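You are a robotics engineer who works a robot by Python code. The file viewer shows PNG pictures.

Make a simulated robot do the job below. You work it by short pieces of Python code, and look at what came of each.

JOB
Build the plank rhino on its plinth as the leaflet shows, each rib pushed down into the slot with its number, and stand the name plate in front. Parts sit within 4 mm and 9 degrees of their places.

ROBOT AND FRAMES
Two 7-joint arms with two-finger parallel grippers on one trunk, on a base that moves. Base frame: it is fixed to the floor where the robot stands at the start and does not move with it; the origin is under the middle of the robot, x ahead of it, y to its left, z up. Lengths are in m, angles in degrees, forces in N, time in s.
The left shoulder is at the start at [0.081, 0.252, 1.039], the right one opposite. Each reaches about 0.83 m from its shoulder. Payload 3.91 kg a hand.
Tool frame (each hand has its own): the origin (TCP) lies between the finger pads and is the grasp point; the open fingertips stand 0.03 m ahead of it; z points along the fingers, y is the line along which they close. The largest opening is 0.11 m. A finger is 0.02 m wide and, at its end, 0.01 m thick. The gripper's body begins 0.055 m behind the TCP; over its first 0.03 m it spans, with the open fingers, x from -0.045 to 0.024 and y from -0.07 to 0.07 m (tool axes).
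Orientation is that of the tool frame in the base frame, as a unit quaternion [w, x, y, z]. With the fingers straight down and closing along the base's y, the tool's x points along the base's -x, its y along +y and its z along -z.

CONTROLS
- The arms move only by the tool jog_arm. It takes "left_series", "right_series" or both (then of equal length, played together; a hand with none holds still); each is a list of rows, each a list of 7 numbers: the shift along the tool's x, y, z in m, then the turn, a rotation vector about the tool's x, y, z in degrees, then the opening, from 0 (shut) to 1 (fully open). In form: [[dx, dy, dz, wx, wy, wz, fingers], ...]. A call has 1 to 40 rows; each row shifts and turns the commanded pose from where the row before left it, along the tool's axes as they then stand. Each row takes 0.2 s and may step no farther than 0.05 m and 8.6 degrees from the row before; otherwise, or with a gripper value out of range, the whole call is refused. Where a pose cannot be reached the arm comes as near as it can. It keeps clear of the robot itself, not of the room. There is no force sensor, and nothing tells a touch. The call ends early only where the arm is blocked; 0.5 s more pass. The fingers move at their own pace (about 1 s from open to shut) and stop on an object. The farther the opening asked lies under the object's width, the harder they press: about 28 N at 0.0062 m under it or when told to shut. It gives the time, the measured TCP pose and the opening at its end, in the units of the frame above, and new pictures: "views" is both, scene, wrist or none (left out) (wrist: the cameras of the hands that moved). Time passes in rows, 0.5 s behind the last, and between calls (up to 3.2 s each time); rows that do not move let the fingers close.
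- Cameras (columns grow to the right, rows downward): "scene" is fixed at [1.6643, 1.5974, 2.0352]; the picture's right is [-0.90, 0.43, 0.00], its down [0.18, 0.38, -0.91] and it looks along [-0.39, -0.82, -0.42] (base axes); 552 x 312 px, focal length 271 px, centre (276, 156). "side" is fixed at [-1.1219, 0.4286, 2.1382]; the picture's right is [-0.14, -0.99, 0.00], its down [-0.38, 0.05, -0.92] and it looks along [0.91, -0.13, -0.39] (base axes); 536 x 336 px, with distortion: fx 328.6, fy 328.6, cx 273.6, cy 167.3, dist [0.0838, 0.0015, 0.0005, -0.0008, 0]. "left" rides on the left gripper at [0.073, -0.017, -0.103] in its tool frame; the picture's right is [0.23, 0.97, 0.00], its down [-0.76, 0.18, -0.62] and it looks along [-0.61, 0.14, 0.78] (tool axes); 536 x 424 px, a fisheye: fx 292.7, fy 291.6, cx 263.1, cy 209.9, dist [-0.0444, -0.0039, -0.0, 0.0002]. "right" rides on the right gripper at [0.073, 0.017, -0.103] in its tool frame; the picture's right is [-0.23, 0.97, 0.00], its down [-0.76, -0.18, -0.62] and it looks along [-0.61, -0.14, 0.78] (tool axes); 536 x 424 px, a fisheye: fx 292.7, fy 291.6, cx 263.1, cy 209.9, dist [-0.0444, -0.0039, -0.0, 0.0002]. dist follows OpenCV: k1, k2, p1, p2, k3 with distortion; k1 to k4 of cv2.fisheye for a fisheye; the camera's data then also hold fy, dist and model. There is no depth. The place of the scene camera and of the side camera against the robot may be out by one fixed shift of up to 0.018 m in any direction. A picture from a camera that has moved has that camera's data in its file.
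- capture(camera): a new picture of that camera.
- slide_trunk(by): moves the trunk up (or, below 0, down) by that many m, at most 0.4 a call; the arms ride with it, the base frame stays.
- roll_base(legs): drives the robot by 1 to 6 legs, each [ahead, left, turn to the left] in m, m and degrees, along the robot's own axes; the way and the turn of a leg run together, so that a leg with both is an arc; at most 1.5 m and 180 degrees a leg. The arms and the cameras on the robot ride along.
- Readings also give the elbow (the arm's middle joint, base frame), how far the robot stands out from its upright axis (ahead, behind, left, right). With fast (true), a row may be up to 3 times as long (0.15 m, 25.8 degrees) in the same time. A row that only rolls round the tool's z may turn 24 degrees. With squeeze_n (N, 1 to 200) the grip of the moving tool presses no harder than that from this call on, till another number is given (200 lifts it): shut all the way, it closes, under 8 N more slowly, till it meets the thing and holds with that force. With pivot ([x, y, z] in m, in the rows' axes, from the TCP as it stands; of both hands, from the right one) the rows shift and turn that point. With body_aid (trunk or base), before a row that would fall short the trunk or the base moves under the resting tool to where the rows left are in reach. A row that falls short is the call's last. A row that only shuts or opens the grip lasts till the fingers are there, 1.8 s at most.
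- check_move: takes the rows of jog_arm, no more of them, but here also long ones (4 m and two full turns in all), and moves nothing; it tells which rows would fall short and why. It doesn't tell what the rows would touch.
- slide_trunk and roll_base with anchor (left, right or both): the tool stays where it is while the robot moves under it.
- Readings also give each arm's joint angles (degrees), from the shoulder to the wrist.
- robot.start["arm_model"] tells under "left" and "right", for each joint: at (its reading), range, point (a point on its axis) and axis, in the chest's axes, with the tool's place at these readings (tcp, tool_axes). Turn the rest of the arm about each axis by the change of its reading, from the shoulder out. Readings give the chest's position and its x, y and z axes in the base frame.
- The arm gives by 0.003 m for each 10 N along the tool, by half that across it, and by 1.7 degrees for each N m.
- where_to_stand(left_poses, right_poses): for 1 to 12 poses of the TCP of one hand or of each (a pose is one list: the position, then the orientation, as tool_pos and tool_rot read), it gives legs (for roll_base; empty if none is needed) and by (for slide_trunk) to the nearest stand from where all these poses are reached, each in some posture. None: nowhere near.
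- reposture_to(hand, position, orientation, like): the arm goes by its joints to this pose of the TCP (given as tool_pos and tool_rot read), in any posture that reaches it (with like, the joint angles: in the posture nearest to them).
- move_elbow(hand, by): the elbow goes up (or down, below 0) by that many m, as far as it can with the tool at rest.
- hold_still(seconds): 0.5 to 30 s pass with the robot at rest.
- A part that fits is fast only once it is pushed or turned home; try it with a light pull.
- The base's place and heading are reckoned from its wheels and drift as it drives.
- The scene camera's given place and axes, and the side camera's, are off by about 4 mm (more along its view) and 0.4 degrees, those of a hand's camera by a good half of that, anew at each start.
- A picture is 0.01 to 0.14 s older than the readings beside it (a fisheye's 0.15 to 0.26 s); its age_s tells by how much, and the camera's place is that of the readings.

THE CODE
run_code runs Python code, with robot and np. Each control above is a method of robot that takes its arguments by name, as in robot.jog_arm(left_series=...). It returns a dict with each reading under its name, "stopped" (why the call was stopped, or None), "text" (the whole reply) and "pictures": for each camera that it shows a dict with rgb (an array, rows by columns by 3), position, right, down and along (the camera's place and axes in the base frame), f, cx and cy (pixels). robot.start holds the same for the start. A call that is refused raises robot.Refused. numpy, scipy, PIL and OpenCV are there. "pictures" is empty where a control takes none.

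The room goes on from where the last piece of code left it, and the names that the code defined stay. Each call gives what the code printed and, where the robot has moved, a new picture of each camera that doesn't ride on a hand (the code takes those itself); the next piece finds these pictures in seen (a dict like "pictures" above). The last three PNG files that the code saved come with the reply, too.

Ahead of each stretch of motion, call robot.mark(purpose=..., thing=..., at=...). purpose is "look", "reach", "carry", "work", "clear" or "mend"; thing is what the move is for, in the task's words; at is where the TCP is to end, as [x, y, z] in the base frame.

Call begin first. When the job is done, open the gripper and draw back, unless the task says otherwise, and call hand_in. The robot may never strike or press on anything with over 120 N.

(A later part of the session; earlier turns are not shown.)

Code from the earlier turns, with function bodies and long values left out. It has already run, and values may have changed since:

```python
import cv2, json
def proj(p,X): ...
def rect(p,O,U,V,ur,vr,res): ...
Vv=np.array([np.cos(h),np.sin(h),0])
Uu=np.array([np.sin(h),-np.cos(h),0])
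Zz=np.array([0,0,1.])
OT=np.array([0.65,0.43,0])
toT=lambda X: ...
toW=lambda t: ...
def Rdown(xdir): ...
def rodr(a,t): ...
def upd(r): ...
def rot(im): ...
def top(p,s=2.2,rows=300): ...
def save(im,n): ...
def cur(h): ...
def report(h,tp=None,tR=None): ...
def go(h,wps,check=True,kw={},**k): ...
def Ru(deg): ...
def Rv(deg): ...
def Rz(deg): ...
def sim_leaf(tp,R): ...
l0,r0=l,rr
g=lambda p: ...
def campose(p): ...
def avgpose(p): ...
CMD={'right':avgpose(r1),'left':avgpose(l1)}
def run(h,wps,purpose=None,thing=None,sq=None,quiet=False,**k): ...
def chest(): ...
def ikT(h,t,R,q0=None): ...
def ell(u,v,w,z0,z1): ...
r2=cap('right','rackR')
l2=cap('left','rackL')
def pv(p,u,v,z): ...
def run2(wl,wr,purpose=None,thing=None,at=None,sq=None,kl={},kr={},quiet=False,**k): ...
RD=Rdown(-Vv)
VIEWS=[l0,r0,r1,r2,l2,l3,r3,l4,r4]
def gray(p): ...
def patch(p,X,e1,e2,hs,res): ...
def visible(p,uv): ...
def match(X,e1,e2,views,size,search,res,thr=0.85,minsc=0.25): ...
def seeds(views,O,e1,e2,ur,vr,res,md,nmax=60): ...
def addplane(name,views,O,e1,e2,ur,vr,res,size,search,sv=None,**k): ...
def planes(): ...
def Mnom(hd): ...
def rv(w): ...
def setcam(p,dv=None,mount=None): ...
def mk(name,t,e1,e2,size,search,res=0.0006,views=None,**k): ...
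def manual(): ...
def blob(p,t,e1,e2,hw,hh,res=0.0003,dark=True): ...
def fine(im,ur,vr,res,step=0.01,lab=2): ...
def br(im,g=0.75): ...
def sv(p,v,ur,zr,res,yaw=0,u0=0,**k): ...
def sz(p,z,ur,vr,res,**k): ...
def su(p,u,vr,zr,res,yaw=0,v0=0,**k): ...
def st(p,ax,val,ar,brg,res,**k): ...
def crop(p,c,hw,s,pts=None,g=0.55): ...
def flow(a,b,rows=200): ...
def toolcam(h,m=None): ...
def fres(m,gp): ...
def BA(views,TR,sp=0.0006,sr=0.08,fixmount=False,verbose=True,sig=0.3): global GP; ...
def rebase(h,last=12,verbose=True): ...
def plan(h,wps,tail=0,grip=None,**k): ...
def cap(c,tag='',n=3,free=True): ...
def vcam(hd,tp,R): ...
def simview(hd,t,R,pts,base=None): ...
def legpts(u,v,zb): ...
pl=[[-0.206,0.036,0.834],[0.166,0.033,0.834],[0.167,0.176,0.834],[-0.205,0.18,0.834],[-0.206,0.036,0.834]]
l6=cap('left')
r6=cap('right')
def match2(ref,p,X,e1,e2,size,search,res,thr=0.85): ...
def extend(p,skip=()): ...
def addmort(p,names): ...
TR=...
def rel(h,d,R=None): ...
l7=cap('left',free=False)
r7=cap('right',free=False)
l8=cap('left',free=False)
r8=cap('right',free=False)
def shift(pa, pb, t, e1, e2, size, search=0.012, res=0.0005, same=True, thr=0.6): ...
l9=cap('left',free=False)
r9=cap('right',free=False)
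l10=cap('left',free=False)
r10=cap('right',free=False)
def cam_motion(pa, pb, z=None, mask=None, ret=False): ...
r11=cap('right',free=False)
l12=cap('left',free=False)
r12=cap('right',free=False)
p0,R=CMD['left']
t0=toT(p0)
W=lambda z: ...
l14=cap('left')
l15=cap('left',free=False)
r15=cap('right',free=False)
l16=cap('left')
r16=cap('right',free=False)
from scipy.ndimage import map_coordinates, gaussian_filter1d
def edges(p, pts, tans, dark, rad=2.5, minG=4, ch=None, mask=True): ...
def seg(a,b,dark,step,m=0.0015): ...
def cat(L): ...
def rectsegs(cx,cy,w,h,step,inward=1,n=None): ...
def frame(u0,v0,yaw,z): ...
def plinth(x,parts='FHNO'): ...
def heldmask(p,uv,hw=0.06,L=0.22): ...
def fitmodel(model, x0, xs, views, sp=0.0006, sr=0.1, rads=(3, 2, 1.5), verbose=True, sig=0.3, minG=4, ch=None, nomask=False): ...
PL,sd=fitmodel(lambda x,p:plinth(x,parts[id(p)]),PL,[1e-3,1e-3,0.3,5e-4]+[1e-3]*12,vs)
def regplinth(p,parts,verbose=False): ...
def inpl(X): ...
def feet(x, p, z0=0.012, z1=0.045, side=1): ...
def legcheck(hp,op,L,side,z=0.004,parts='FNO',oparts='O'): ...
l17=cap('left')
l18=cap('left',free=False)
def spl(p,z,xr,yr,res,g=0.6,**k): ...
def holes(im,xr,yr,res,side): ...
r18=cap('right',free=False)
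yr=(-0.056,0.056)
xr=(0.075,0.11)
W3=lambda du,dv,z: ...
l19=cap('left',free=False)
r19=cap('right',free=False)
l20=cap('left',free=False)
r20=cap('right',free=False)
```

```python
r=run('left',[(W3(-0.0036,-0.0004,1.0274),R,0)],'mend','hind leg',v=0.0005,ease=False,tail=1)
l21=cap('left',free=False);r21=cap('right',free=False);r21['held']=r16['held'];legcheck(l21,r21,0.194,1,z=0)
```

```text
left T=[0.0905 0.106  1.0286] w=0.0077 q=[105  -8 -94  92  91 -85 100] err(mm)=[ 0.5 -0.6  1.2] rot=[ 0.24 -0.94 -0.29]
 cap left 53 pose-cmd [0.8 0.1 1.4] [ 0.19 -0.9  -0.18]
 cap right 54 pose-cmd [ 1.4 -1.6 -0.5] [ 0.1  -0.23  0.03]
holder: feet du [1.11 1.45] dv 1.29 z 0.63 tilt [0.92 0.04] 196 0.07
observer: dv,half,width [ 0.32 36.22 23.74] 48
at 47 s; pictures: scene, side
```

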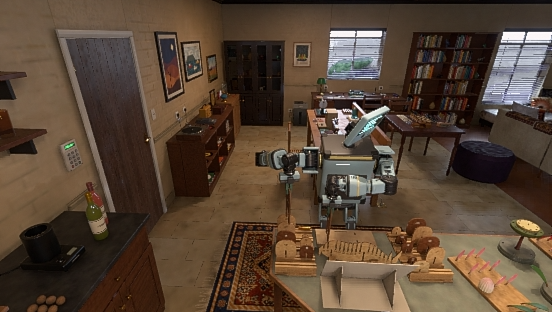

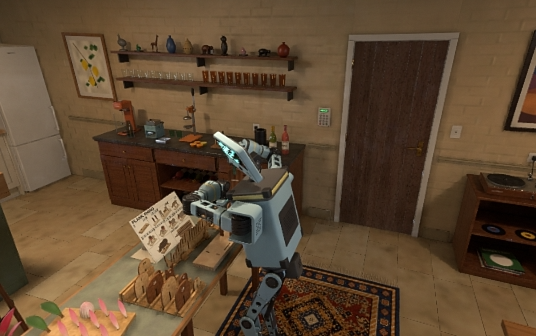

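```python
xr=(0.078,0.104);yr=(-0.056,0.056)
save(np.hstack([holes(spl(p,0,xr,yr,0.00012,step=0.005),xr,yr,0.00012,1) for p in(l9,l12,l18,l19,l20,l21)]),'a')
def sleg(p,side,zr=(-0.015,0.10),res=0.00022):
    O,F=frame(*PL[:4]);c=inpl(p['position']);ux=side*PL[4];ux+=np.sign(c[0]-ux)*0.004
    return fine(br(rect(p,O+ux*F[:,0],F[:,1],Zz,(-0.06,0.06),zr,res),0.6),(-0.06,0.06),zr,res,step=0.005,lab=4)
save(np.hstack([sleg(p,1) for p in(r7,r21)]),'b')
def prof(p,y0,y1,x0=0.088,x1=0.103,z=0):
    O,F=frame(*PL[:4]);xs=np.arange(x0,x1,0.0001);X=O+z*Zz+xs[None,:,None]*F[:,0]+np.linspace(y0,y1,9)[:,None,None]*F[:,1]
    uv=proj(p,X.reshape(-1,3));I=map_coordinates(gray(p),[uv[:,1],uv[:,0]],order=3).reshape(9,-1).mean(0);g=gaussian_filter1d(I,3,order=1);g[:45]=0;return round(xs[g.argmax()]*1e3,2)
for p in(l7,l8,l9,l10,l12,l14,l15,l16,l17,l18,l19,l20,l21): print(p['id'],prof(p,-0.0465,-0.0435),prof(p,0.026,0.032))
```

```text
25 96.4 96.5
27 96.7 96.2
29 96.7 96.7
31 96.7 96.3
35 96.7 96.7
39 96.8 97.1
41 97.4 97.4
43 96.3 96.5
45 96.6 96.3
47 97.3 97.6
49 97.3 97.5
51 97.3 97.4
53 97.3 97.5
at 47 s; pictures: a.png, b.png
```

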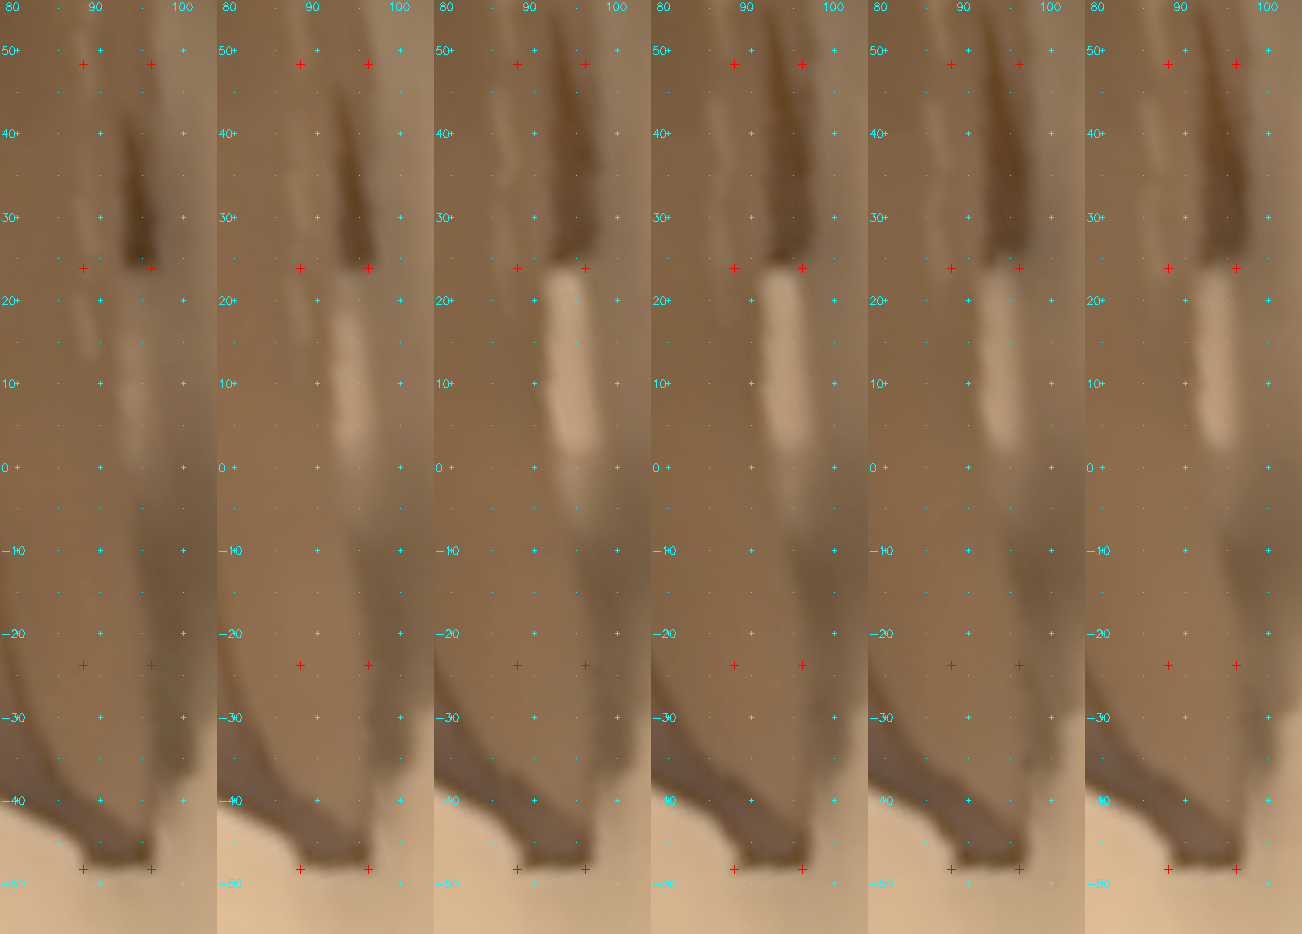

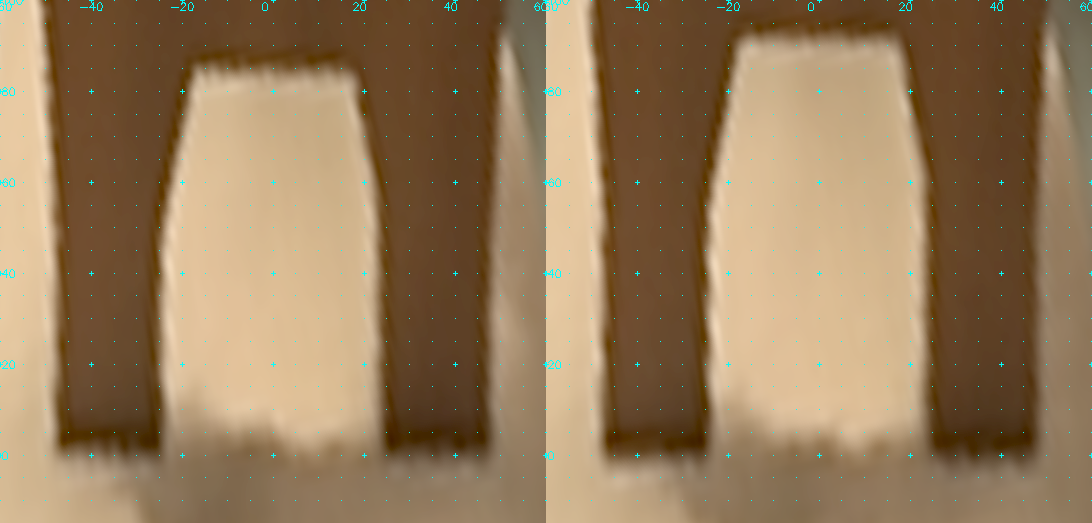

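```python
r=run('left',[(W3(-0.0038,-0.0004,1.0280),R,0)],'mend','hind leg',v=0.0004,ease=False,tail=1)
l22=cap('left',free=False);r22=cap('right',free=False);r22['held']=r16['held'];legcheck(l22,r22,0.194,1,z=0);print(prof(l22,-0.0465,-0.0435),prof(l22,0.026,0.032))
```

```text
left T=[0.0907 0.1052 1.0271] w=0.0077 q=[105  -8 -94  92  91 -85 100] err(mm)=[ 0.9 -1.4 -0.9] rot=[ 0.26 -0.69 -0.19]
 cap left 55 pose-cmd [ 0.7 -0.9 -0.6] [ 0.2  -0.68 -0.13]
 cap right 56 pose-cmd [ 1.5 -1.4 -0.4] [ 0.1  -0.23  0.03]
holder: feet du [-0.1   0.13] dv 0.53 z -1.17 tilt [0.74 0.05] 196 0.07
observer: dv,half,width [-0.59 36.08 23.57] 48
96.9 96.8
at 47 s; pictures: scene, side
```

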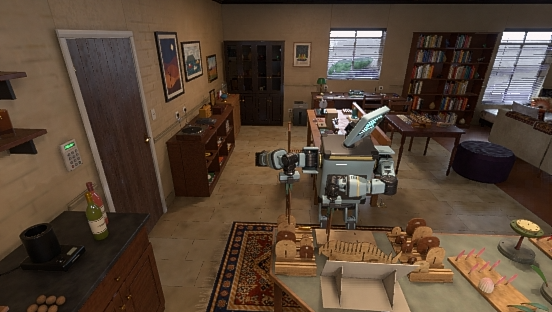

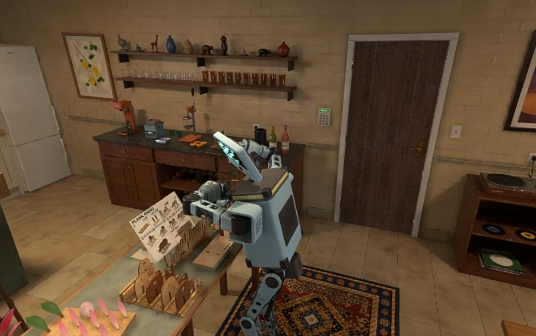

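```python
r=run('left',[(W3(-0.0012,-0.0001,1.0245),R,0,0),(W3(-0.0008,0,1.018),R,0,0),(W3(-0.0008,0,1.0045),R,0)],'work','hind leg',v=0.005,tail=1)
l23=cap('left',free=False);r23=cap('right',free=False);r23['held']=r16['held'];legcheck(l23,r23,0.194,1,z=0)
def legz(p,side):
    O,F=frame(*PL[:4]);c=inpl(p['position']);ux=side*PL[4];ux+=np.sign(c[0]-ux)*0.004
    zs=np.arange(0.06,0.105,0.0001);X=O+ux*F[:,0]+zs[None,:,None]*Zz+np.linspace(-0.012,0.012,25)[:,None,None]*F[:,1]
    uv=proj(p,X.reshape(-1,3));I=map_coordinates(gray(p),[uv[:,1],uv[:,0]],order=3).reshape(25,-1).mean(0);g=gaussian_filter1d(I,6,order=1);return round(zs[g.argmin()]*1e3,2)
for p in(r7,r8,r9,r10,r11,r12,r15,r18,r21,r22,r23): regplinth(p,'O');print(p['id'],legz(p,1),end='; ')
```

```text
left T=[0.0956 0.1065 1.0108] w=0.0077 q=[103  -9 -96  90  90 -84  99] err(mm)=[ 2.8 -0.5  6.3] rot=[ 0.16  0.04 -0.13]
 cap left 57 pose-cmd [ 1.5 -0.5  6.5] [ 0.12  0.05 -0.14]
 cap right 58 pose-cmd [ 1.  -1.8 -0.6] [ 0.09 -0.24  0.02]
holder: feet du [0.23 0.56] dv 1.03 z -17.28 tilt [0.02 0.02] 197 0.08
observer: dv,half,width [-0.01 36.09 23.8 ] 48
26 83.9; 28 71.7; 30 71.7; 32 72.6; 34 73.0; 36 78.8; 42 89.3; 48 89.3; 54 91.1; 56 90.9; 58 72.6;
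at 49 s; pictures: scene, side
```

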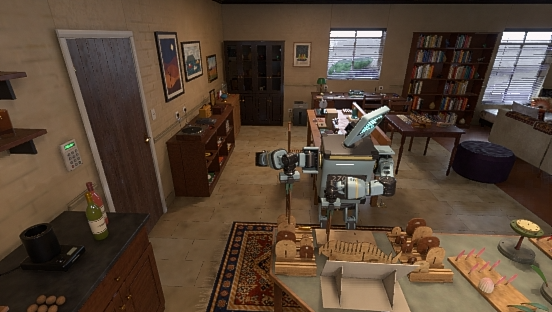

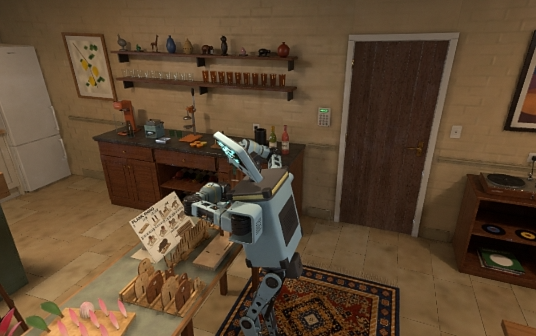

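```python
r=run('left',[(W3(-0.0008,0,1.0100),R,0)],'work','hind leg',sq=3,v=0.006,tail=1)
l24=cap('left',free=False);r24=cap('right',free=False);r24['held']=r16['held'];legcheck(l24,r24,0.194,1,z=0);print(legz(r24,1))
r=run('left',[(W3(-0.0008,0,1.0175),R,0)],v=0.004,tail=1)
l25=cap('left',free=False);r25=cap('right',free=False);r25['held']=r16['held'];legcheck(l25,r25,0.194,1,z=0);print(legz(r25,1))
```

```text
left T=[0.0925 0.107  1.0095] w=0.0080 q=[103  -9 -96  91  90 -84  99] err(mm)=[-0.3 -0.  -0.5] rot=[ 0.    0.   -0.13]
 cap left 59 pose-cmd [-0.1  0.4 -0.9] [ 0.02 -0.   -0.12]
 cap right 60 pose-cmd [ 1.2 -1.6 -0.2] [ 0.11 -0.24  0.03]
holder: feet du [0.16 0.48] dv 0.87 z -18.75 tilt [ 0.1  -0.04] 197 0.07
observer: dv,half,width [-0.14 36.09 23.7 ] 48
72.8
left T=[0.0946 0.1065 1.016 ] w=0.0080 q=[104  -9 -95  91  90 -85  99] err(mm)=[ 1.8 -0.5 -1.5] rot=[ 0.12  0.2  -0.19]
 cap left 61 pose-cmd [ 1.  -0.4 -1.8] [ 0.11  0.13 -0.23]
 cap right 62 pose-cmd [ 1.4 -1.4 -0.4] [ 0.1  -0.23  0.03]
holder: feet du [0.12 0.44] dv 0.96 z -12.60 tilt [-0.01  0.02] 197 0.07
observer: dv,half,width [-0.13 36.14 23.57] 48
79.1
at 51 s; pictures: scene, side
```

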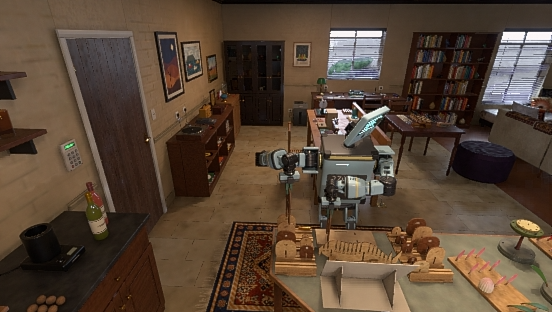

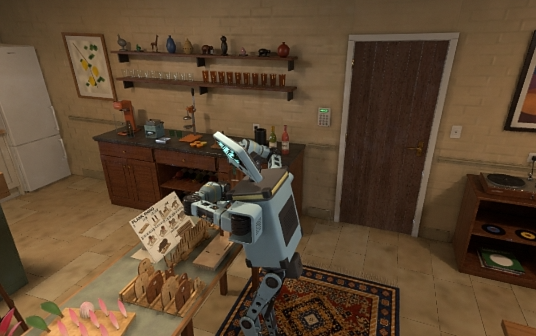

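```python
# the leg slid 1.5 mm in the pads: TCP to feet is now 0.1925
r=run('left',[(W3(-0.0006,0,1.0272),R,0)],'mend','hind leg',sq=200,v=0.006,tail=0)
l26=cap('left',free=False);legcheck(l26,None,0.1925,1)
r=run('left',[(W3(-0.0006,0,1.0010),R,0)],'work','hind leg',v=0.006,tail=2)
l27=cap('left',free=False);r27=cap('right',free=False);r27['held']=r16['held'];legcheck(l27,r27,0.1925,1,z=0);print(legz(r27,1))
```

```text
left T=[0.0927 0.1055 1.0272] w=0.0078 q=[105  -9 -95  91  92 -85 100] err(mm)=[-0.3 -1.5  0. ] rot=[ 0.12  0.2  -0.19]
 cap left 63 pose-cmd [-0.6 -1.3 -0.2] [ 0.16  0.12 -0.22]
holder: feet du [0.08 0.39] dv 1.21 z 0.29 tilt [0.04 0.06] 196 0.07
left T=[0.094  0.1045 1.0089] w=0.0078 q=[103 -10 -96  90  90 -84  99] err(mm)=[ 1.  -2.5  7.9] rot=[ 0.26 -0.02 -0.19]
 cap left 64 pose-cmd [ 0.7 -2.   8.2] [ 0.18 -0.02 -0.09]
 cap right 65 pose-cmd [ 0.3 -1.3 -0.9] [ 0.04 -0.3   0.02]
holder: feet du [0.95 1.18] dv 0.72 z -17.23 tilt [0.05 0.06] 197 0.07
observer: dv,half,width [-0.3  36.11 23.77] 48
71.6
at 54 s; pictures: scene, side
```

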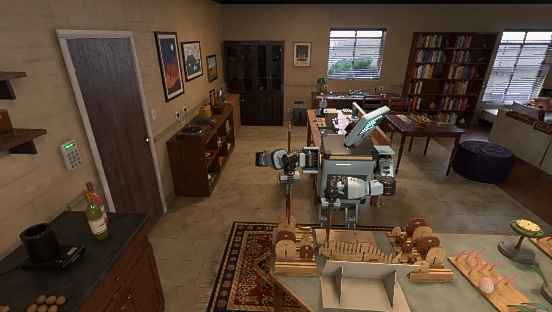

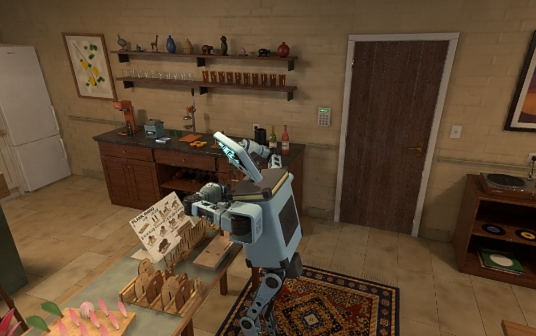

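```python
ROL=Rv(-28)@Rdown(-Uu);print(toT(OT+ROL[:,2]))
obsL=[-0.245,0.11,1.02]
print(ikT('left',obsL,ROL,[90,40,-80,120,90,-80,0]),toT(vcam('left',toW(obsL),ROL)['position']))
save(simview('left',obsL,ROL,[legpts(-0.091,0.108,0.845),pl,legpts(0.093,0.106,0.816)]),'a')
r=run('left',[(W3(-0.0006,0,1.0075),R,0)],'clear','hind leg',v=0.007,grip=0.25,quiet=True)
r=run('left',[(W3(0,0,1.095),R,0.45,0.02),(toW([-0.05,0.11,1.115]),Rz(-35)@RD,0.9,0.08),(toW(obsL),ROL,1.0)],'clear','hind leg',tail=1)
l28=cap('left');r28=cap('right',free=False);r28['held']=r16['held'];save(top(l28),'b')
regplinth(r28,'O');print(legz(r28,1))
```

```text
[ 0.4695 -0.     -0.8829]
(array([ 78.,  68., -71., 133.,  93., -68., -29.]), np.float64(0.0), 11, array([-0.59, -0.06,  1.18])) [-0.3603  0.0923  1.0781]
left T=[-0.2441  0.109   1.0184] w=0.1089 q=[ 87  69 -82 134  94 -63 -29] err(mm)=[ 0.9 -1.  -1.6] rot=[0.3  0.12 0.13]
 cap left 66 pose-cmd [ 0.4 -1.  -1.5] [0.26 0.11 0.06]
 cap right 67 pose-cmd [ 0.2 -1.2 -1.1] [ 0.11 -0.22 -0.06]
76.8
at 59 s; pictures: scene, side, a.png, b.png
```

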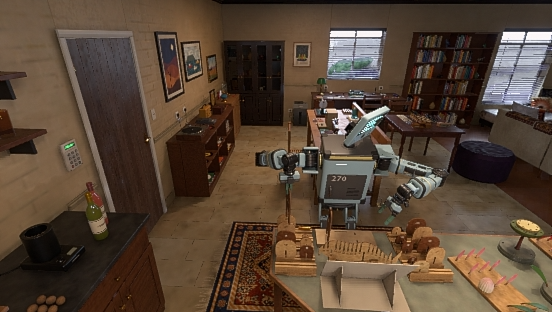

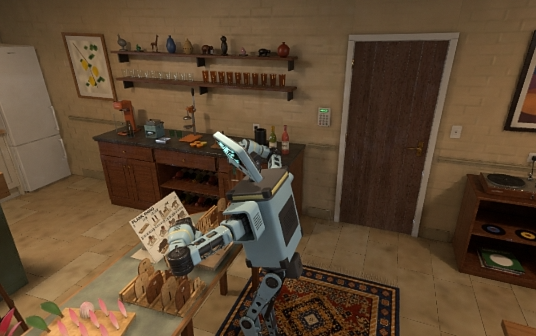

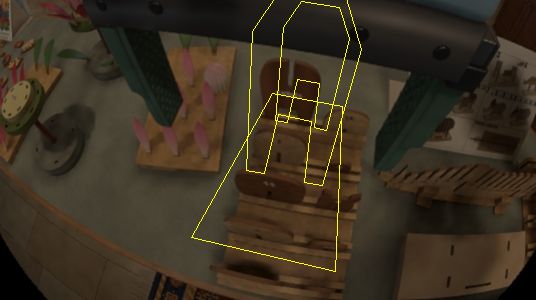

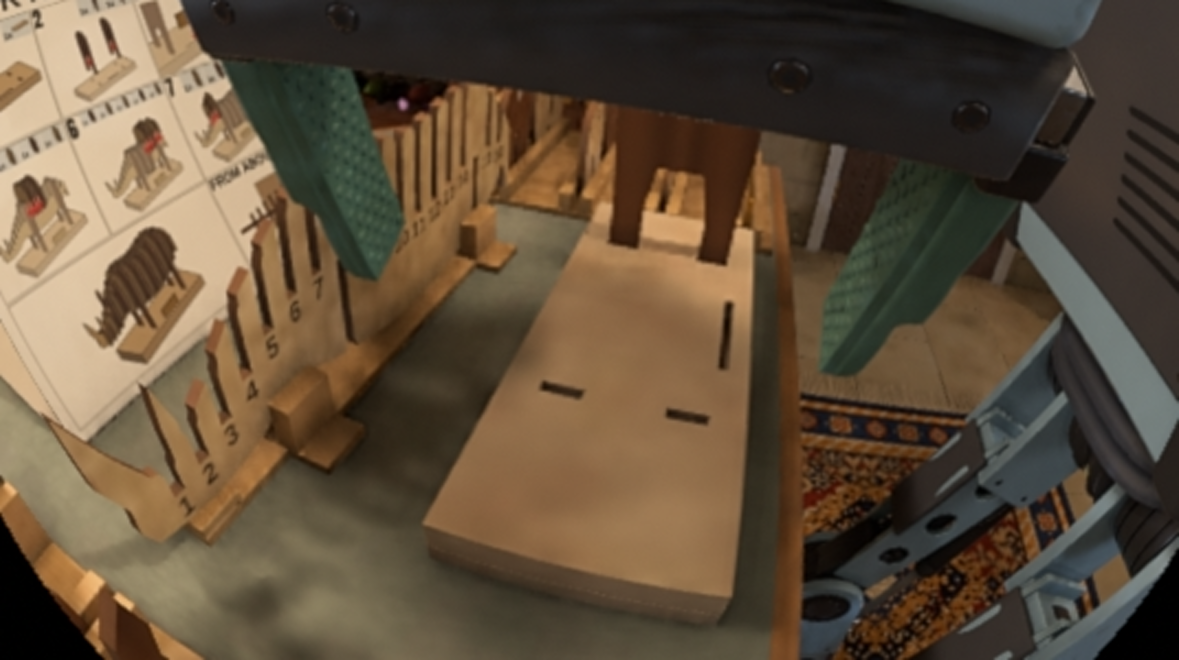

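```python
from matplotlib.path import Path as MPath
```

```text
Traceback (most recent call last):
  File "code64", line 2, in <module>
    from matplotlib.path import Path as MPath
ModuleNotFoundError: No module named 'matplotlib'
at 59 s; pictures: none, as the robot has not moved
```

```python
def inpoly(poly,q):
    x,y=q[:,0][:,None],q[:,1][:,None];a=poly;b=np.roll(poly,-1,0)
    c=((a[:,1]>y)!=(b[:,1]>y))&(x<(b[:,0]-a[:,0])*(y-a[:,1])/(b[:,1]-a[:,1]+1e-15)+a[:,0])
    return c.sum(1)%2==1
def sample_poly(poly,step,counts=None):
    b=np.roll(poly,-1,0);d=b-poly;L=np.linalg.norm(d,axis=1)
    n=counts if counts is not None else np.maximum(1,(L/step).round().astype(int))
    i=np.repeat(np.arange(len(poly)),n);s=np.concatenate([(np.arange(k)+0.5)/k for k in n])
    t=d[i]/L[i][:,None];area=np.sum(poly[:,0]*b[:,1]-poly[:,1]*b[:,0])
    return poly[i]+s[:,None]*d[i],t,np.c_[t[:,1],-t[:,0]]*np.sign(area),n
def plate(poly,O,F,th,p,key,step=0.003,sel=None,front=False):
    # poly in (F[:,0],F[:,2]); F[:,1] normal. silhouette edges as seen from p; selection cached in key (dict)
    c=(p['position']-O)@F;s=np.sign(c[1]);k=key.get(id(p))
    q,t,n,cnt=sample_poly(poly,step,None if k is None else k[0])
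    if k is None:
        vis=((c[[0,2]]-q)*n).sum(1)>0;y=np.where(vis&(not front),-s,s)*th/2
        f=(s*th/2-y)/(c[1]-y);qq=q+f[:,None]*(c[[0,2]]-q)
        ok=~(vis&inpoly(poly,qq+n*1e-4)) if not front else np.ones(len(q),bool)
        f2=(-s*th/2-c[1])/(y-c[1]);q2=c[[0,2]]+f2[:,None]*(q-c[[0,2]])
        if not front: ok&=vis|~inpoly(poly,q2+n*1e-4)
        if sel is not None: ok&=sel(q)
        k=key[id(p)]=(cnt,y,ok)
    _,y,ok=k;W_=lambda a,y:np.c_[a[:,0],y,a[:,1]]@F.T
    return (O+W_(q,y))[ok],W_(t,0*y)[ok],-W_(n,0*y)[ok]
def sym(h): h=np.array(h,float)/1000;return np.r_[h,(h*[-1,1])[::-1]]
LEGH=sym([(17.5,89),(24,55),(24,0),(48,0),(48,40),(50,80),(52,130),(53.5,165),(51,190),(45,205),(35,216),(20,221.5),(6.2,223),(4.4,219),(4.4,156)])
def legF(side,du,dv,dz,lean,roll=0,yaw=0):
    O,F=frame(*PL[:4]);R=rodr(F[:,1],np.radians(lean))@rodr(F[:,0],np.radians(roll))@Rz(yaw)
    return O+(side*PL[4]+du)*F[:,0]+dv*F[:,1]+(dz-0.018)*Zz,R@np.c_[F[:,1],-F[:,0],Zz]
def draw(p,pts,box=None,s=4,g=0.7,E=True):
    uv=proj(p,pts).reshape(-1,2)
    if box is None: box=[max(0,int(uv[:,0].min())-8),max(0,int(uv[:,1].min())-8),min(536,int(uv[:,0].max())+8),min(300,int(uv[:,1].max())+8)]
    x0,y0,x1,y1=box;im=br(cv2.resize(p['rgb'][y0:y1,x0:x1],None,fx=s,fy=s,interpolation=cv2.INTER_CUBIC),g)
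    f=lambda q:(int(round((q[0]-x0+0.5)*s-0.5)),int(round((q[1]-y0+0.5)*s-0.5)))
    if E and 'E' in p:
        for q in p['E'][0]: cv2.circle(im,f(q),1,(0,255,0),-1)
    for q in uv: cv2.circle(im,f(q),1,(255,0,0),-1)
    return rot(im)
def hcat(ims):
    h=max(i.shape[0] for i in ims);return np.hstack([np.pad(i,((0,h-i.shape[0]),(0,4),(0,0))) for i in ims])
def vcat(ims):
    w=max(i.shape[1] for i in ims);return np.vstack([np.pad(i,((0,4),(0,w-i.shape[1]),(0,0))) for i in ims])
regplinth(l28,'FNO',True)
key={};m=lambda x,p:plate(LEGH,*legF(1,*x),0.008,p,key,sel=lambda q:q[:,1]>0.022)
x,sd=fitmodel(m,[0,0,0,-2,0],[3e-4,5e-4,3e-3,2,0.5],[l28,r28],sp=0,rads=(5,3,2));print(x,sd)
save(hcat([draw(p,m(x,p)[0]) for p in(l28,r28)]),'a')
save(su(l28,PL[0]+PL[8],(0.02,0.2),(0.79,0.845),0.0002,step=0.005,lab=2),'b')
```

```text
view 66 left 202 / 210 med 0.09 [ 1.75 -0.46  0.43  0.12  0.24  0.24]
  view 66 left 112 / 254 med 0.22 [ 1.75 -0.46  0.43  0.12  0.24  0.24]
  view 67 right 249 / 250 med 0.22 [ 0.14 -0.4   1.16 -0.05 -0.02  0.09]
[-0.0016 -0.0003  0.001   0.5688  0.2917] [0.0002 0.0001 0.0001 0.0824 0.0308]
at 59 s; pictures: a.png, b.png
```

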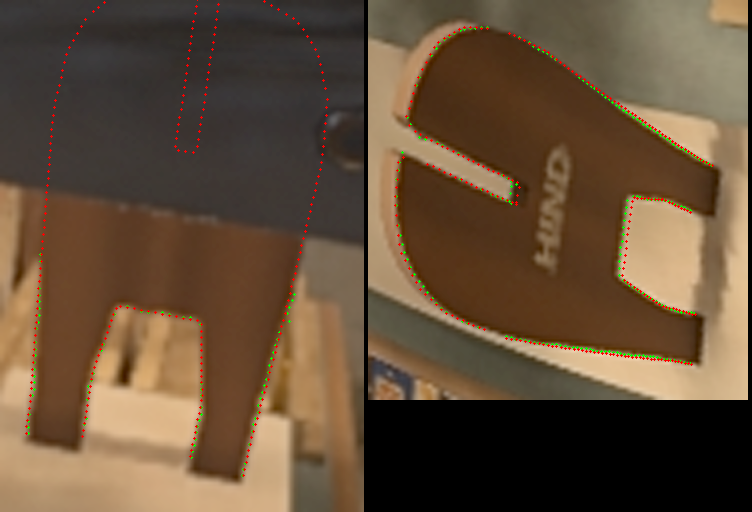

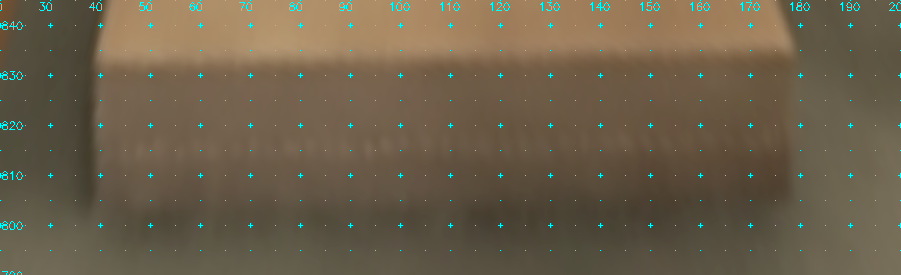

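```python
key={};m=lambda x,p:plate(LEGH,*legF(1,*x),0.008,p,key,sel=lambda q:q[:,1]>0.022,front=p is r28)
x,sd=fitmodel(m,[0,0,0,-2.5,0],[3e-4,5e-4,3e-3,2,0.5],[l28,r28],sp=0,rads=(4,3,2));print(x,sd)
key={};m2=lambda x,p:plate(LEGH,*legF(1,*x),0.008,p,key,sel=lambda q:(q[:,1]>0.022)&(q[:,1]<0.17),front=True)
print('pressed',fitmodel(m2,[0,0,0,0,0],[3e-4,5e-4,3e-3,0.1,0.5],[r27],sp=0,rads=(4,3,2))[0])
def addblob(p,names):
    for nm in names:
        t=[t for t in TR if t['name']=='mort'+nm][0]
        X,a=blob(p,toT(t['X']),Uu,Vv,0.009,0.017);t['obs'].append((p,proj(p,X)))
print(extend(l28));addblob(l28,['FB','FF'])
e=Rz(-3.6)@Uu
new=addplane('spine',[l2,r2,l6,r6,l28,l0],toW([-0.089,0.2848,0]),e,Zz,(-0.17,0.24),(0.83,0.90),0.0005,0.010,0.005,thr=0.75,sv=[l28,l6])
for t in new: t['sz']=(0.010,0.0005)
TR+=new
BA(VIEWS,TR)
```

```text
view 66 left 112 / 254 med 0.26 [ 1.75 -0.46  0.43  0.12  0.24  0.24]
  view 67 right 251 / 257 med 0.21 [ 0.14 -0.4   1.16 -0.05 -0.02  0.09]
[ 0.0001 -0.0005  0.002  -1.5994  0.1757] [0.0002 0.0001 0.0001 0.0733 0.0318]
  view 65 right 158 / 171 med 0.20 [-0.57  0.31  1.26 -0.08 -0.05  0.08]
pressed [-0.0001 -0.0004  0.0006  0.1493  0.011 ]
19
spine 17 34
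left [ 0.71 -0.71 -2.06 -0.03  0.17 -0.05] +- [0.51 0.27 0.77 0.06 0.07 0.06]
right [-0.75 -0.65 -0.52 -0.22 -0.17 -0.16] +- [0.51 0.25 0.74 0.05 0.06 0.06]
finger [ 9.573  28.4805  0.5912 -0.0508] rms 0.33
0 left 22 med 0.16 [ 0.11  0.25 -0.48  0.01 -0.01 -0.06]
1 right 44 med 0.13 [-0.56  0.76 -0.39  0.01  0.    0.08]
2 right 22 med 0.05 [ 0.24 -0.56  0.05 -0.03 -0.01 -0.04]
3 right 25 med 0.21 [-0.43 -0.5  -0.45  0.01 -0.    0.07]
4 left 30 med 0.12 [-0.95 -0.38  0.55 -0.05 -0.08  0.11]
5 left 11 med 0.2 [ 0.18 -0.43  0.25  0.    0.01 -0.02]
6 right 19 med 0.18 [-0.09  0.01  0.33  0.01 -0.03 -0.04]
7 left 12 med 0.14 [ 0.05  0.11  0.42  0.02  0.02 -0.02]
8 right 31 med 0.21 [ 0.47  0.08 -0.52  0.   -0.03  0.08]
9 left 7 med 0.06 [ 0.15  0.32  0.18  0.04 -0.   -0.03]
10 right 16 med 0.14 [-0.02  0.25  0.31 -0.03  0.05 -0.15]
11 left 36 med 0.07 [ 0.86  0.09 -0.29  0.09  0.04  0.04]
at 59 s; pictures: none, as the robot has not moved
```

```python
for p in(r27,r28): regplinth(p,'O')
for z in(0.0,0.045,0.072,0.118,0.135):
    print(z,shift(r27,r28,[0.0965,0.107,0.834+z],Vv,Zz,0.028 if z<0.1 else 0.02,0.02,same=False))
def sleg(p,side,zr=(-0.015,0.10),res=0.00022):
    O,F=frame(*PL[:4]);c=inpl(p['position']);ux=side*PL[4];ux+=np.sign(c[0]-ux)*0.004
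    return fine(br(rect(p,O+ux*F[:,0],F[:,1],Zz,(-0.06,0.06),zr,res),0.6),(-0.06,0.06),zr,res,step=0.005,lab=4)
regplinth(l28,'FNO',True)
save(hcat([sleg(p,1,(-0.015,0.235),0.00035) for p in(r27,r28,l28)]),'a')
```

```text
0.0 [-0.38  6.83  0.95]
0.045 [-0.38  5.19  0.99]
0.072 [-0.53  5.25  1.  ]
0.118 [-0.76  7.13  0.95]
0.135 [-0.76  6.15  0.56]
  view 66 left 202 / 210 med 0.09 [ 1.06 -0.19  0.72  0.05  0.15  0.22]
at 59 s; pictures: a.png
```

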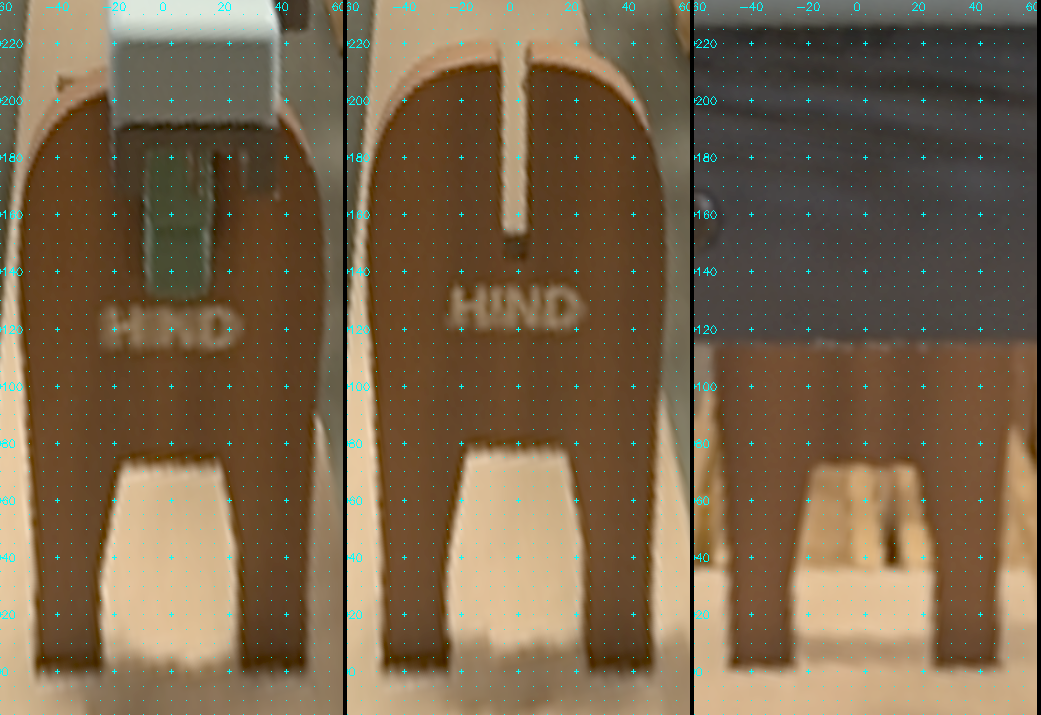

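```python
rebase('right');rebase('left')
PL,sd=fitmodel(lambda x,p:plinth(x,{id(l0):'FHNO',id(r2):'FHNO',id(l2):'FO',id(l6):'FNO',id(r6):'HO',id(l28):'FNO'}[id(p)]),PL,[1e-3,1e-3,0.3,5e-4]+[1e-3]*12,[l0,r2,l2,l6,r6,l28]);print(PL*1000)
def PW(x,y,z):
    O,F=frame(*PL[:4]);return O+F@np.array([x,y,z])
RP=Rz(PL[2])@RD
wr=[(toW([0.20,0.25,1.21]),Rz(4)@RD,0,0.08),(toW([-0.04,0.25,1.21]),RP,0,0.06),(PW(-PL[4],0.01,0.33),RP,0,0.04),(PW(-PL[4],0,0.2205+0.022),RP,0)]
r=run('right',wr,'carry','front leg',tail=1)
r29=cap('right');l29=cap('left',free=False);r29['held']=(-0.056,0.056,-0.03,0.222)
save(top(r29),'a');save(top(l29),'b')
```

```text
rebase right [-0.02 -0.33 -0.01] [-0.   -0.07  0.02] res 0.95
rebase left [ 0.22 -0.35 -0.17] [ 0.01 -0.02 -0.06] res 1.22
  view None left 144 / 246 med 0.07 [-0.39  0.28  0.28 -0.01  0.02 -0.04]
  view 11 right 110 / 246 med 0.04 [-0.64 -0.04 -0.33 -0.08 -0.04  0.09]
  view 12 left 57 / 176 med 0.07 [-0.1  -0.33  0.11 -0.11 -0.07  0.07]
  view 23 left 196 / 210 med 0.07 [ 0.39  0.03  0.33 -0.04 -0.03 -0.12]
  view 24 right 109 / 176 med 0.07 [-0.04  0.14  0.05  0.02 -0.   -0.18]
  view 66 left 201 / 210 med 0.09 [ 0.84 -0.08  0.15  0.05  0.12  0.2 ]
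[   1.0444  106.8782 -610.4743  833.2652   92.0573   36.0087    8.0652   24.2987 -207.5584  163.5411  -70.2047   70.2659   -2.8973  -53.0716
   80.5213    5.7869]
right T=[-0.0904  0.1052  1.0737] w=0.0078 q=[117   6 -98 108 -79  80 -79] err(mm)=[ 0.6 -2.7 -2.1] rot=[ 0.29 -0.18 -0.28]
 cap right 68 pose-cmd [ 0.4 -2.7 -2.3] [ 0.24 -0.22 -0.23]
 cap left 69 pose-cmd [ 0.3 -0.9 -1.2] [0.11 0.13 0.13]
at 63 s; pictures: scene, side, a.png, b.png
```

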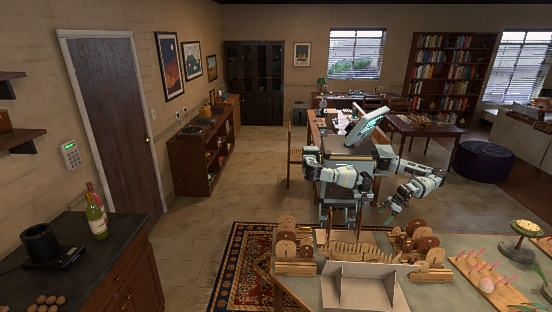

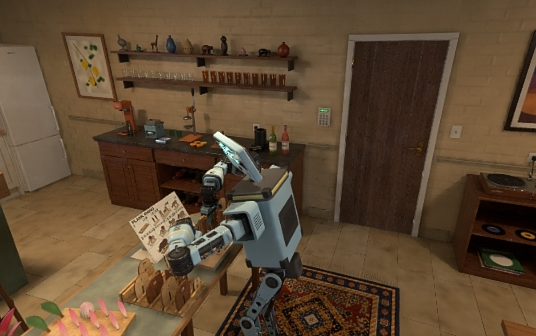

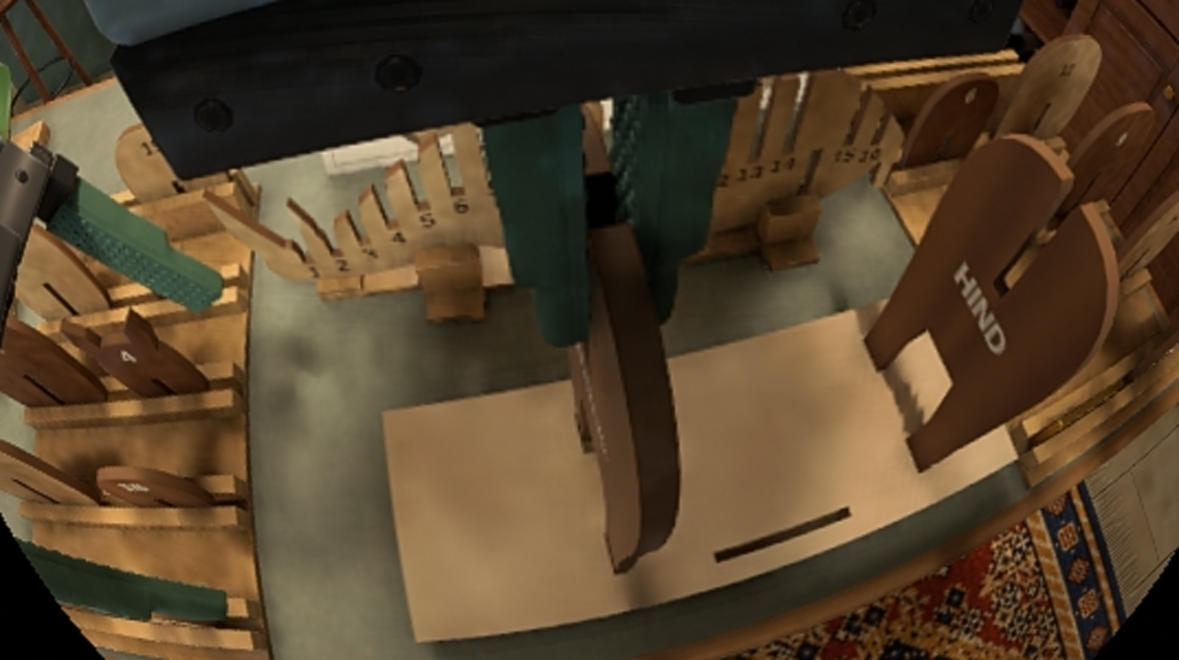

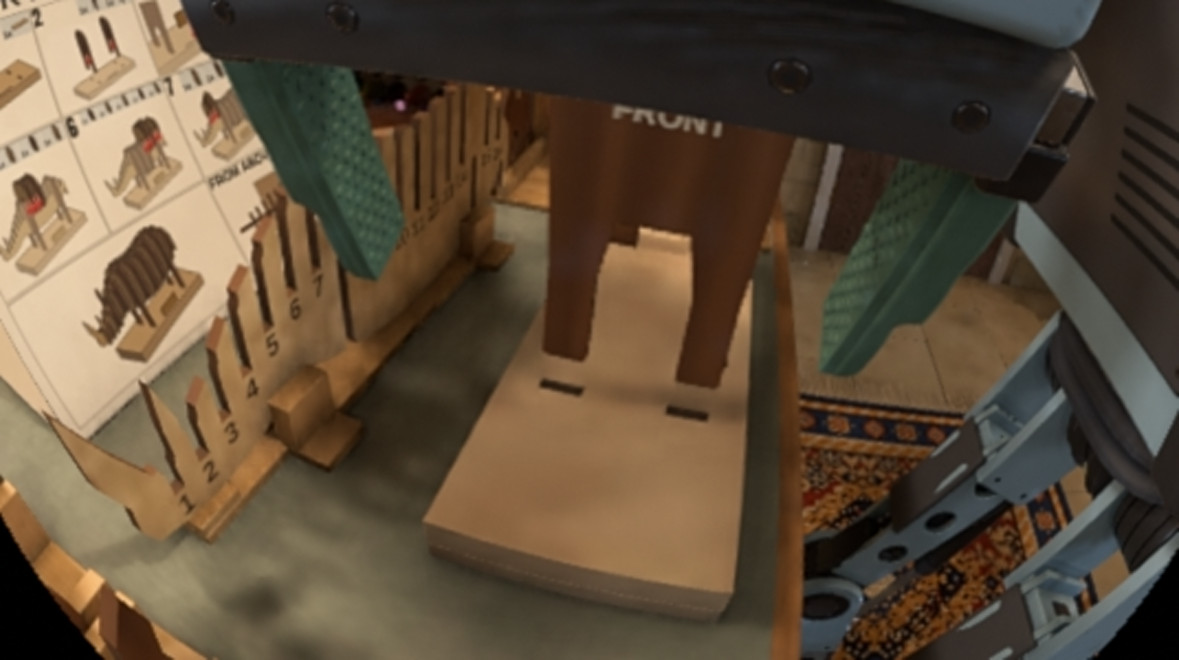

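```python
def legpoly(wu=0,dt=0):
    return sym([(17.5,89),(24,55),(24,0),(48,0),(48,40),(50+wu*.3,80),(52+wu*.7,130),(53.5+wu,165+dt*.5),(51+wu,190+dt*.7),(45+wu,205+dt),(35+wu,216+dt),(20,221.5+dt),(6.2,223+dt),(4.4,219+dt),(4.4,156+dt*.5)])
def legF2(side,du,dv,z,lean,roll,yaw):
    O,F=frame(*PL[:4]);R=rodr(F[:,1],np.radians(lean))@rodr(F[:,0],np.radians(roll))@Rz(yaw)
    return O+(side*PL[4]+du)*F[:,0]+dv*F[:,1]+z*Zz,R@np.c_[F[:,1],-F[:,0],Zz]
def legfit(hp,op,side,L,dt,wu,parts='NO',oparts='FO',show=None):
    regplinth(hp,parts);
    if op is not None: regplinth(op,oparts)
    O,F=frame(*PL[:4]);f=inpl(hp['P']+hp['R'][:,2]*L);zt=-hp['R'][:,2]@F;yx=-hp['R'][:,0]@F
    x0=[f[0]-side*PL[4],f[1],f[2],np.degrees(zt[0]),-np.degrees(zt[1]),-np.degrees(yx[0]),wu,0.008]
    key={};zmin=max(0.0,0.006-f[2])
    def m(x,p):
        sel=(lambda q:(q[:,1]>=zmin-1e-6)&(q[:,1]<0.12)) if p is op else (lambda q:(q[:,1]>zmin+0.002)&(q[:,1]<0.2)&((q[:,0]<0.0)|(q[:,1]<0.1)))
        return plate(legpoly(x[6],dt),*legF2(side,*x[:6]),x[7],p,key,sel=sel)
    vs=[hp]+([op] if op is not None else [])
    x,sd=fitmodel(m,x0,[1e-3,2e-3,2e-3,0.15,0.5,0.2,1,2e-4],vs,sp=0,rads=(3.5,2,1.5),nomask=True,verbose=False)
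    u=np.array([1e3,1e3,1e3,1,1,1,1,1e3]);print('kin',(np.array(x0)*u).round(2)[:6],'\nfit',(x*u).round(2),'sd',(sd*u).round(2)[:3],[(len(p['E'][1]),np.median(np.abs(p['E'][1])).round(2)) for p in vs])
    if show: save(hcat([draw(p,m(x,p)[0],s=5) for p in vs]),show)
    return x
x=legfit(r29,l29,-1,0.2205,6,1,show='a')
for a,b,L in((l6,r6,0.214),(l9,r9,0.214),(l18,r18,0.1947),(l23,r23,0.1947)): legfit(a,b,1,L,0,0,'FNO','O',show='b' if a is l6 else None)
```

```text
kin [-0.37 -0.62 22.48 -0.21  0.26 -0.14] 
fit [ 0.21 -0.24 24.95 -0.46  0.61 -0.16  1.26  8.  ] sd [0.06 0.06 0.14] [(107, np.float64(0.2)), (145, np.float64(0.29))]
kin [ 0.11 -0.38 27.51 -0.1  -0.21 -0.43] 
fit [ 0.07 -0.1  28.6  -0.15  0.08  0.08  0.05  8.  ] sd [0.09 0.09 0.22] [(87, np.float64(0.28)), (164, np.float64(0.15))]
kin [  1.18   0.28 -17.37   0.06  -0.05  -0.34] 
fit [  0.42   1.1  -15.99   0.32   0.54  -0.05  -0.06   8.  ] sd [0.13 0.13 0.3 ] [(74, np.float64(0.23)), (115, np.float64(0.17))]
kin [ 1.77  1.25  0.44 -0.19  0.05 -0.25] 
fit [ 1.48  0.59  2.38 -0.05  0.23 -0.02  0.13  8.  ] sd [0.09 0.1  0.28] [(86, np.float64(0.28)), (140, np.float64(0.17))]
kin [  0.51   0.89 -17.47  -0.02   0.05  -0.27] 
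fit [  0.16   0.57 -15.75   0.14   0.46   0.    -0.09   8.  ] sd [0.11 0.13 0.29] [(74, np.float64(0.3)), (115, np.float64(0.16))]
at 63 s; pictures: a.png, b.png
```

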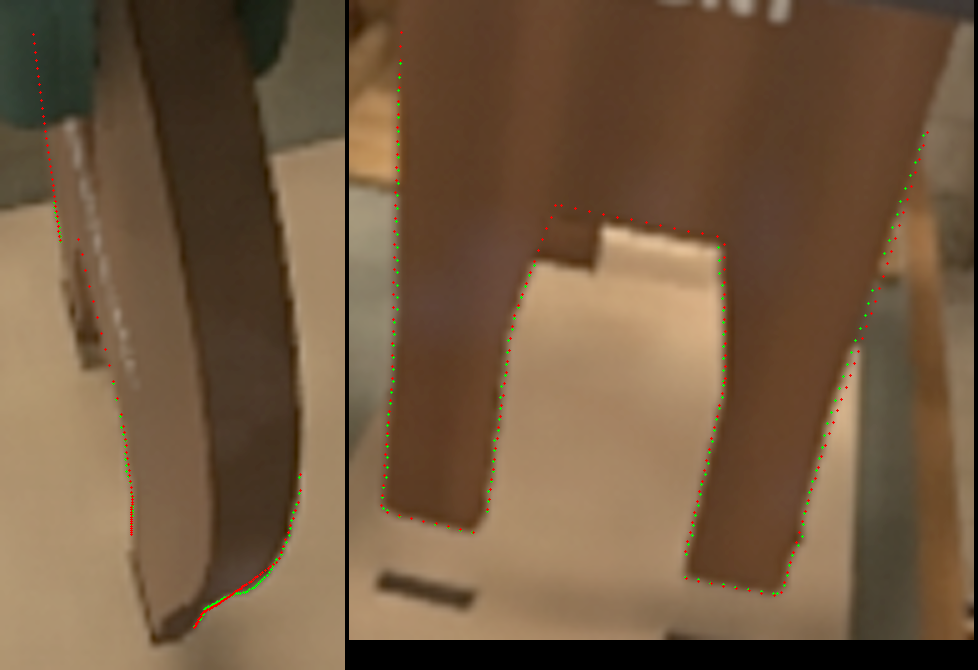

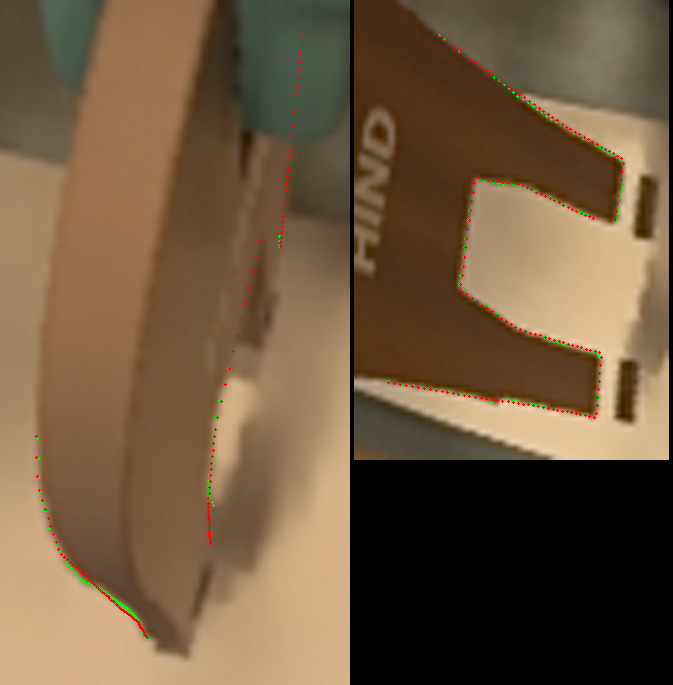

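```python
def relp(h,d,rot=(0,0,0),piv=0.0):
    # shift d (mm, plinth axes) and turn rot (deg about plinth axes) about the point piv (m) ahead of the TCP
    p,R0=CMD[h];O,F=frame(*PL[:4]);Q=rv(F@np.radians(rot));c=p+R0[:,2]*piv
    return c+Q@(p-c)+F@np.array(d)/1000,Q@R0
a,R=relp('right',[0,0.3,-20.5],(-0.25,0.25,0.15),0.22)
r=run('right',[(a,R,0)],'carry','front leg',v=0.008,tail=1)
r30=cap('right');l30=cap('left',free=False);r30['held']=r29['held']
def legpoly(wu=0,dt=0):
    ah=85 if dt else 89
    return sym([(17.5,ah),(24,ah-34),(24,0),(48,0),(48,40),(50+wu*.3,80),(52+wu*.7,130),(53.5+wu,165+dt*.5),(51+wu,190+dt*.7),(45+wu,205+dt),(35+wu,216+dt),(20,221.5+dt),(6.2,223+dt),(4.4,219+dt),(4.4,156+dt*.5)])
x=legfit(r29,l29,-1,0.2205,6,1);x=legfit(r30,l30,-1,0.2205,6,1,oparts='O')
xr=(-0.104,-0.078);yr=(-0.056,0.056)
save(np.hstack([holes(spl(p,0,xr,yr,0.00012,step=0.005),xr,yr,0.00012,-1) for p in(r29,r30,l29,l30)]),'a')
save(hcat([sleg(p,-1,(-0.015,0.1),0.0002) for p in(l29,l30)]),'b')
```

```text
right T=[-0.0894  0.1076  1.0542] w=0.0078 q=[115   6 -99 108 -81  78 -80] err(mm)=[ 0.6 -1.5 -1.1] rot=[0.07 0.12 0.09]
 cap right 70 pose-cmd [ 1.3 -1.1 -1. ] [0.02 0.08 0.14]
 cap left 71 pose-cmd [ 0.2 -0.9 -1.4] [0.1  0.13 0.14]
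kin [-0.37 -0.62 22.48 -0.21  0.26 -0.14] 
fit [ 0.13 -0.3  25.82 -0.38  0.56 -0.16  1.05  8.  ] sd [0.06 0.06 0.12] [(102, np.float64(0.19)), (154, np.float64(0.3))]
kin [ 0.21 -0.52  0.76  0.33 -0.25  0.42] 
fit [ 0.67 -0.71  1.41  0.18 -0.2   0.3   1.67  8.  ] sd [0.06 0.07 0.12] [(111, np.float64(0.2)), (138, np.float64(0.24))]
at 64 s; pictures: scene, side, a.png, b.png
```

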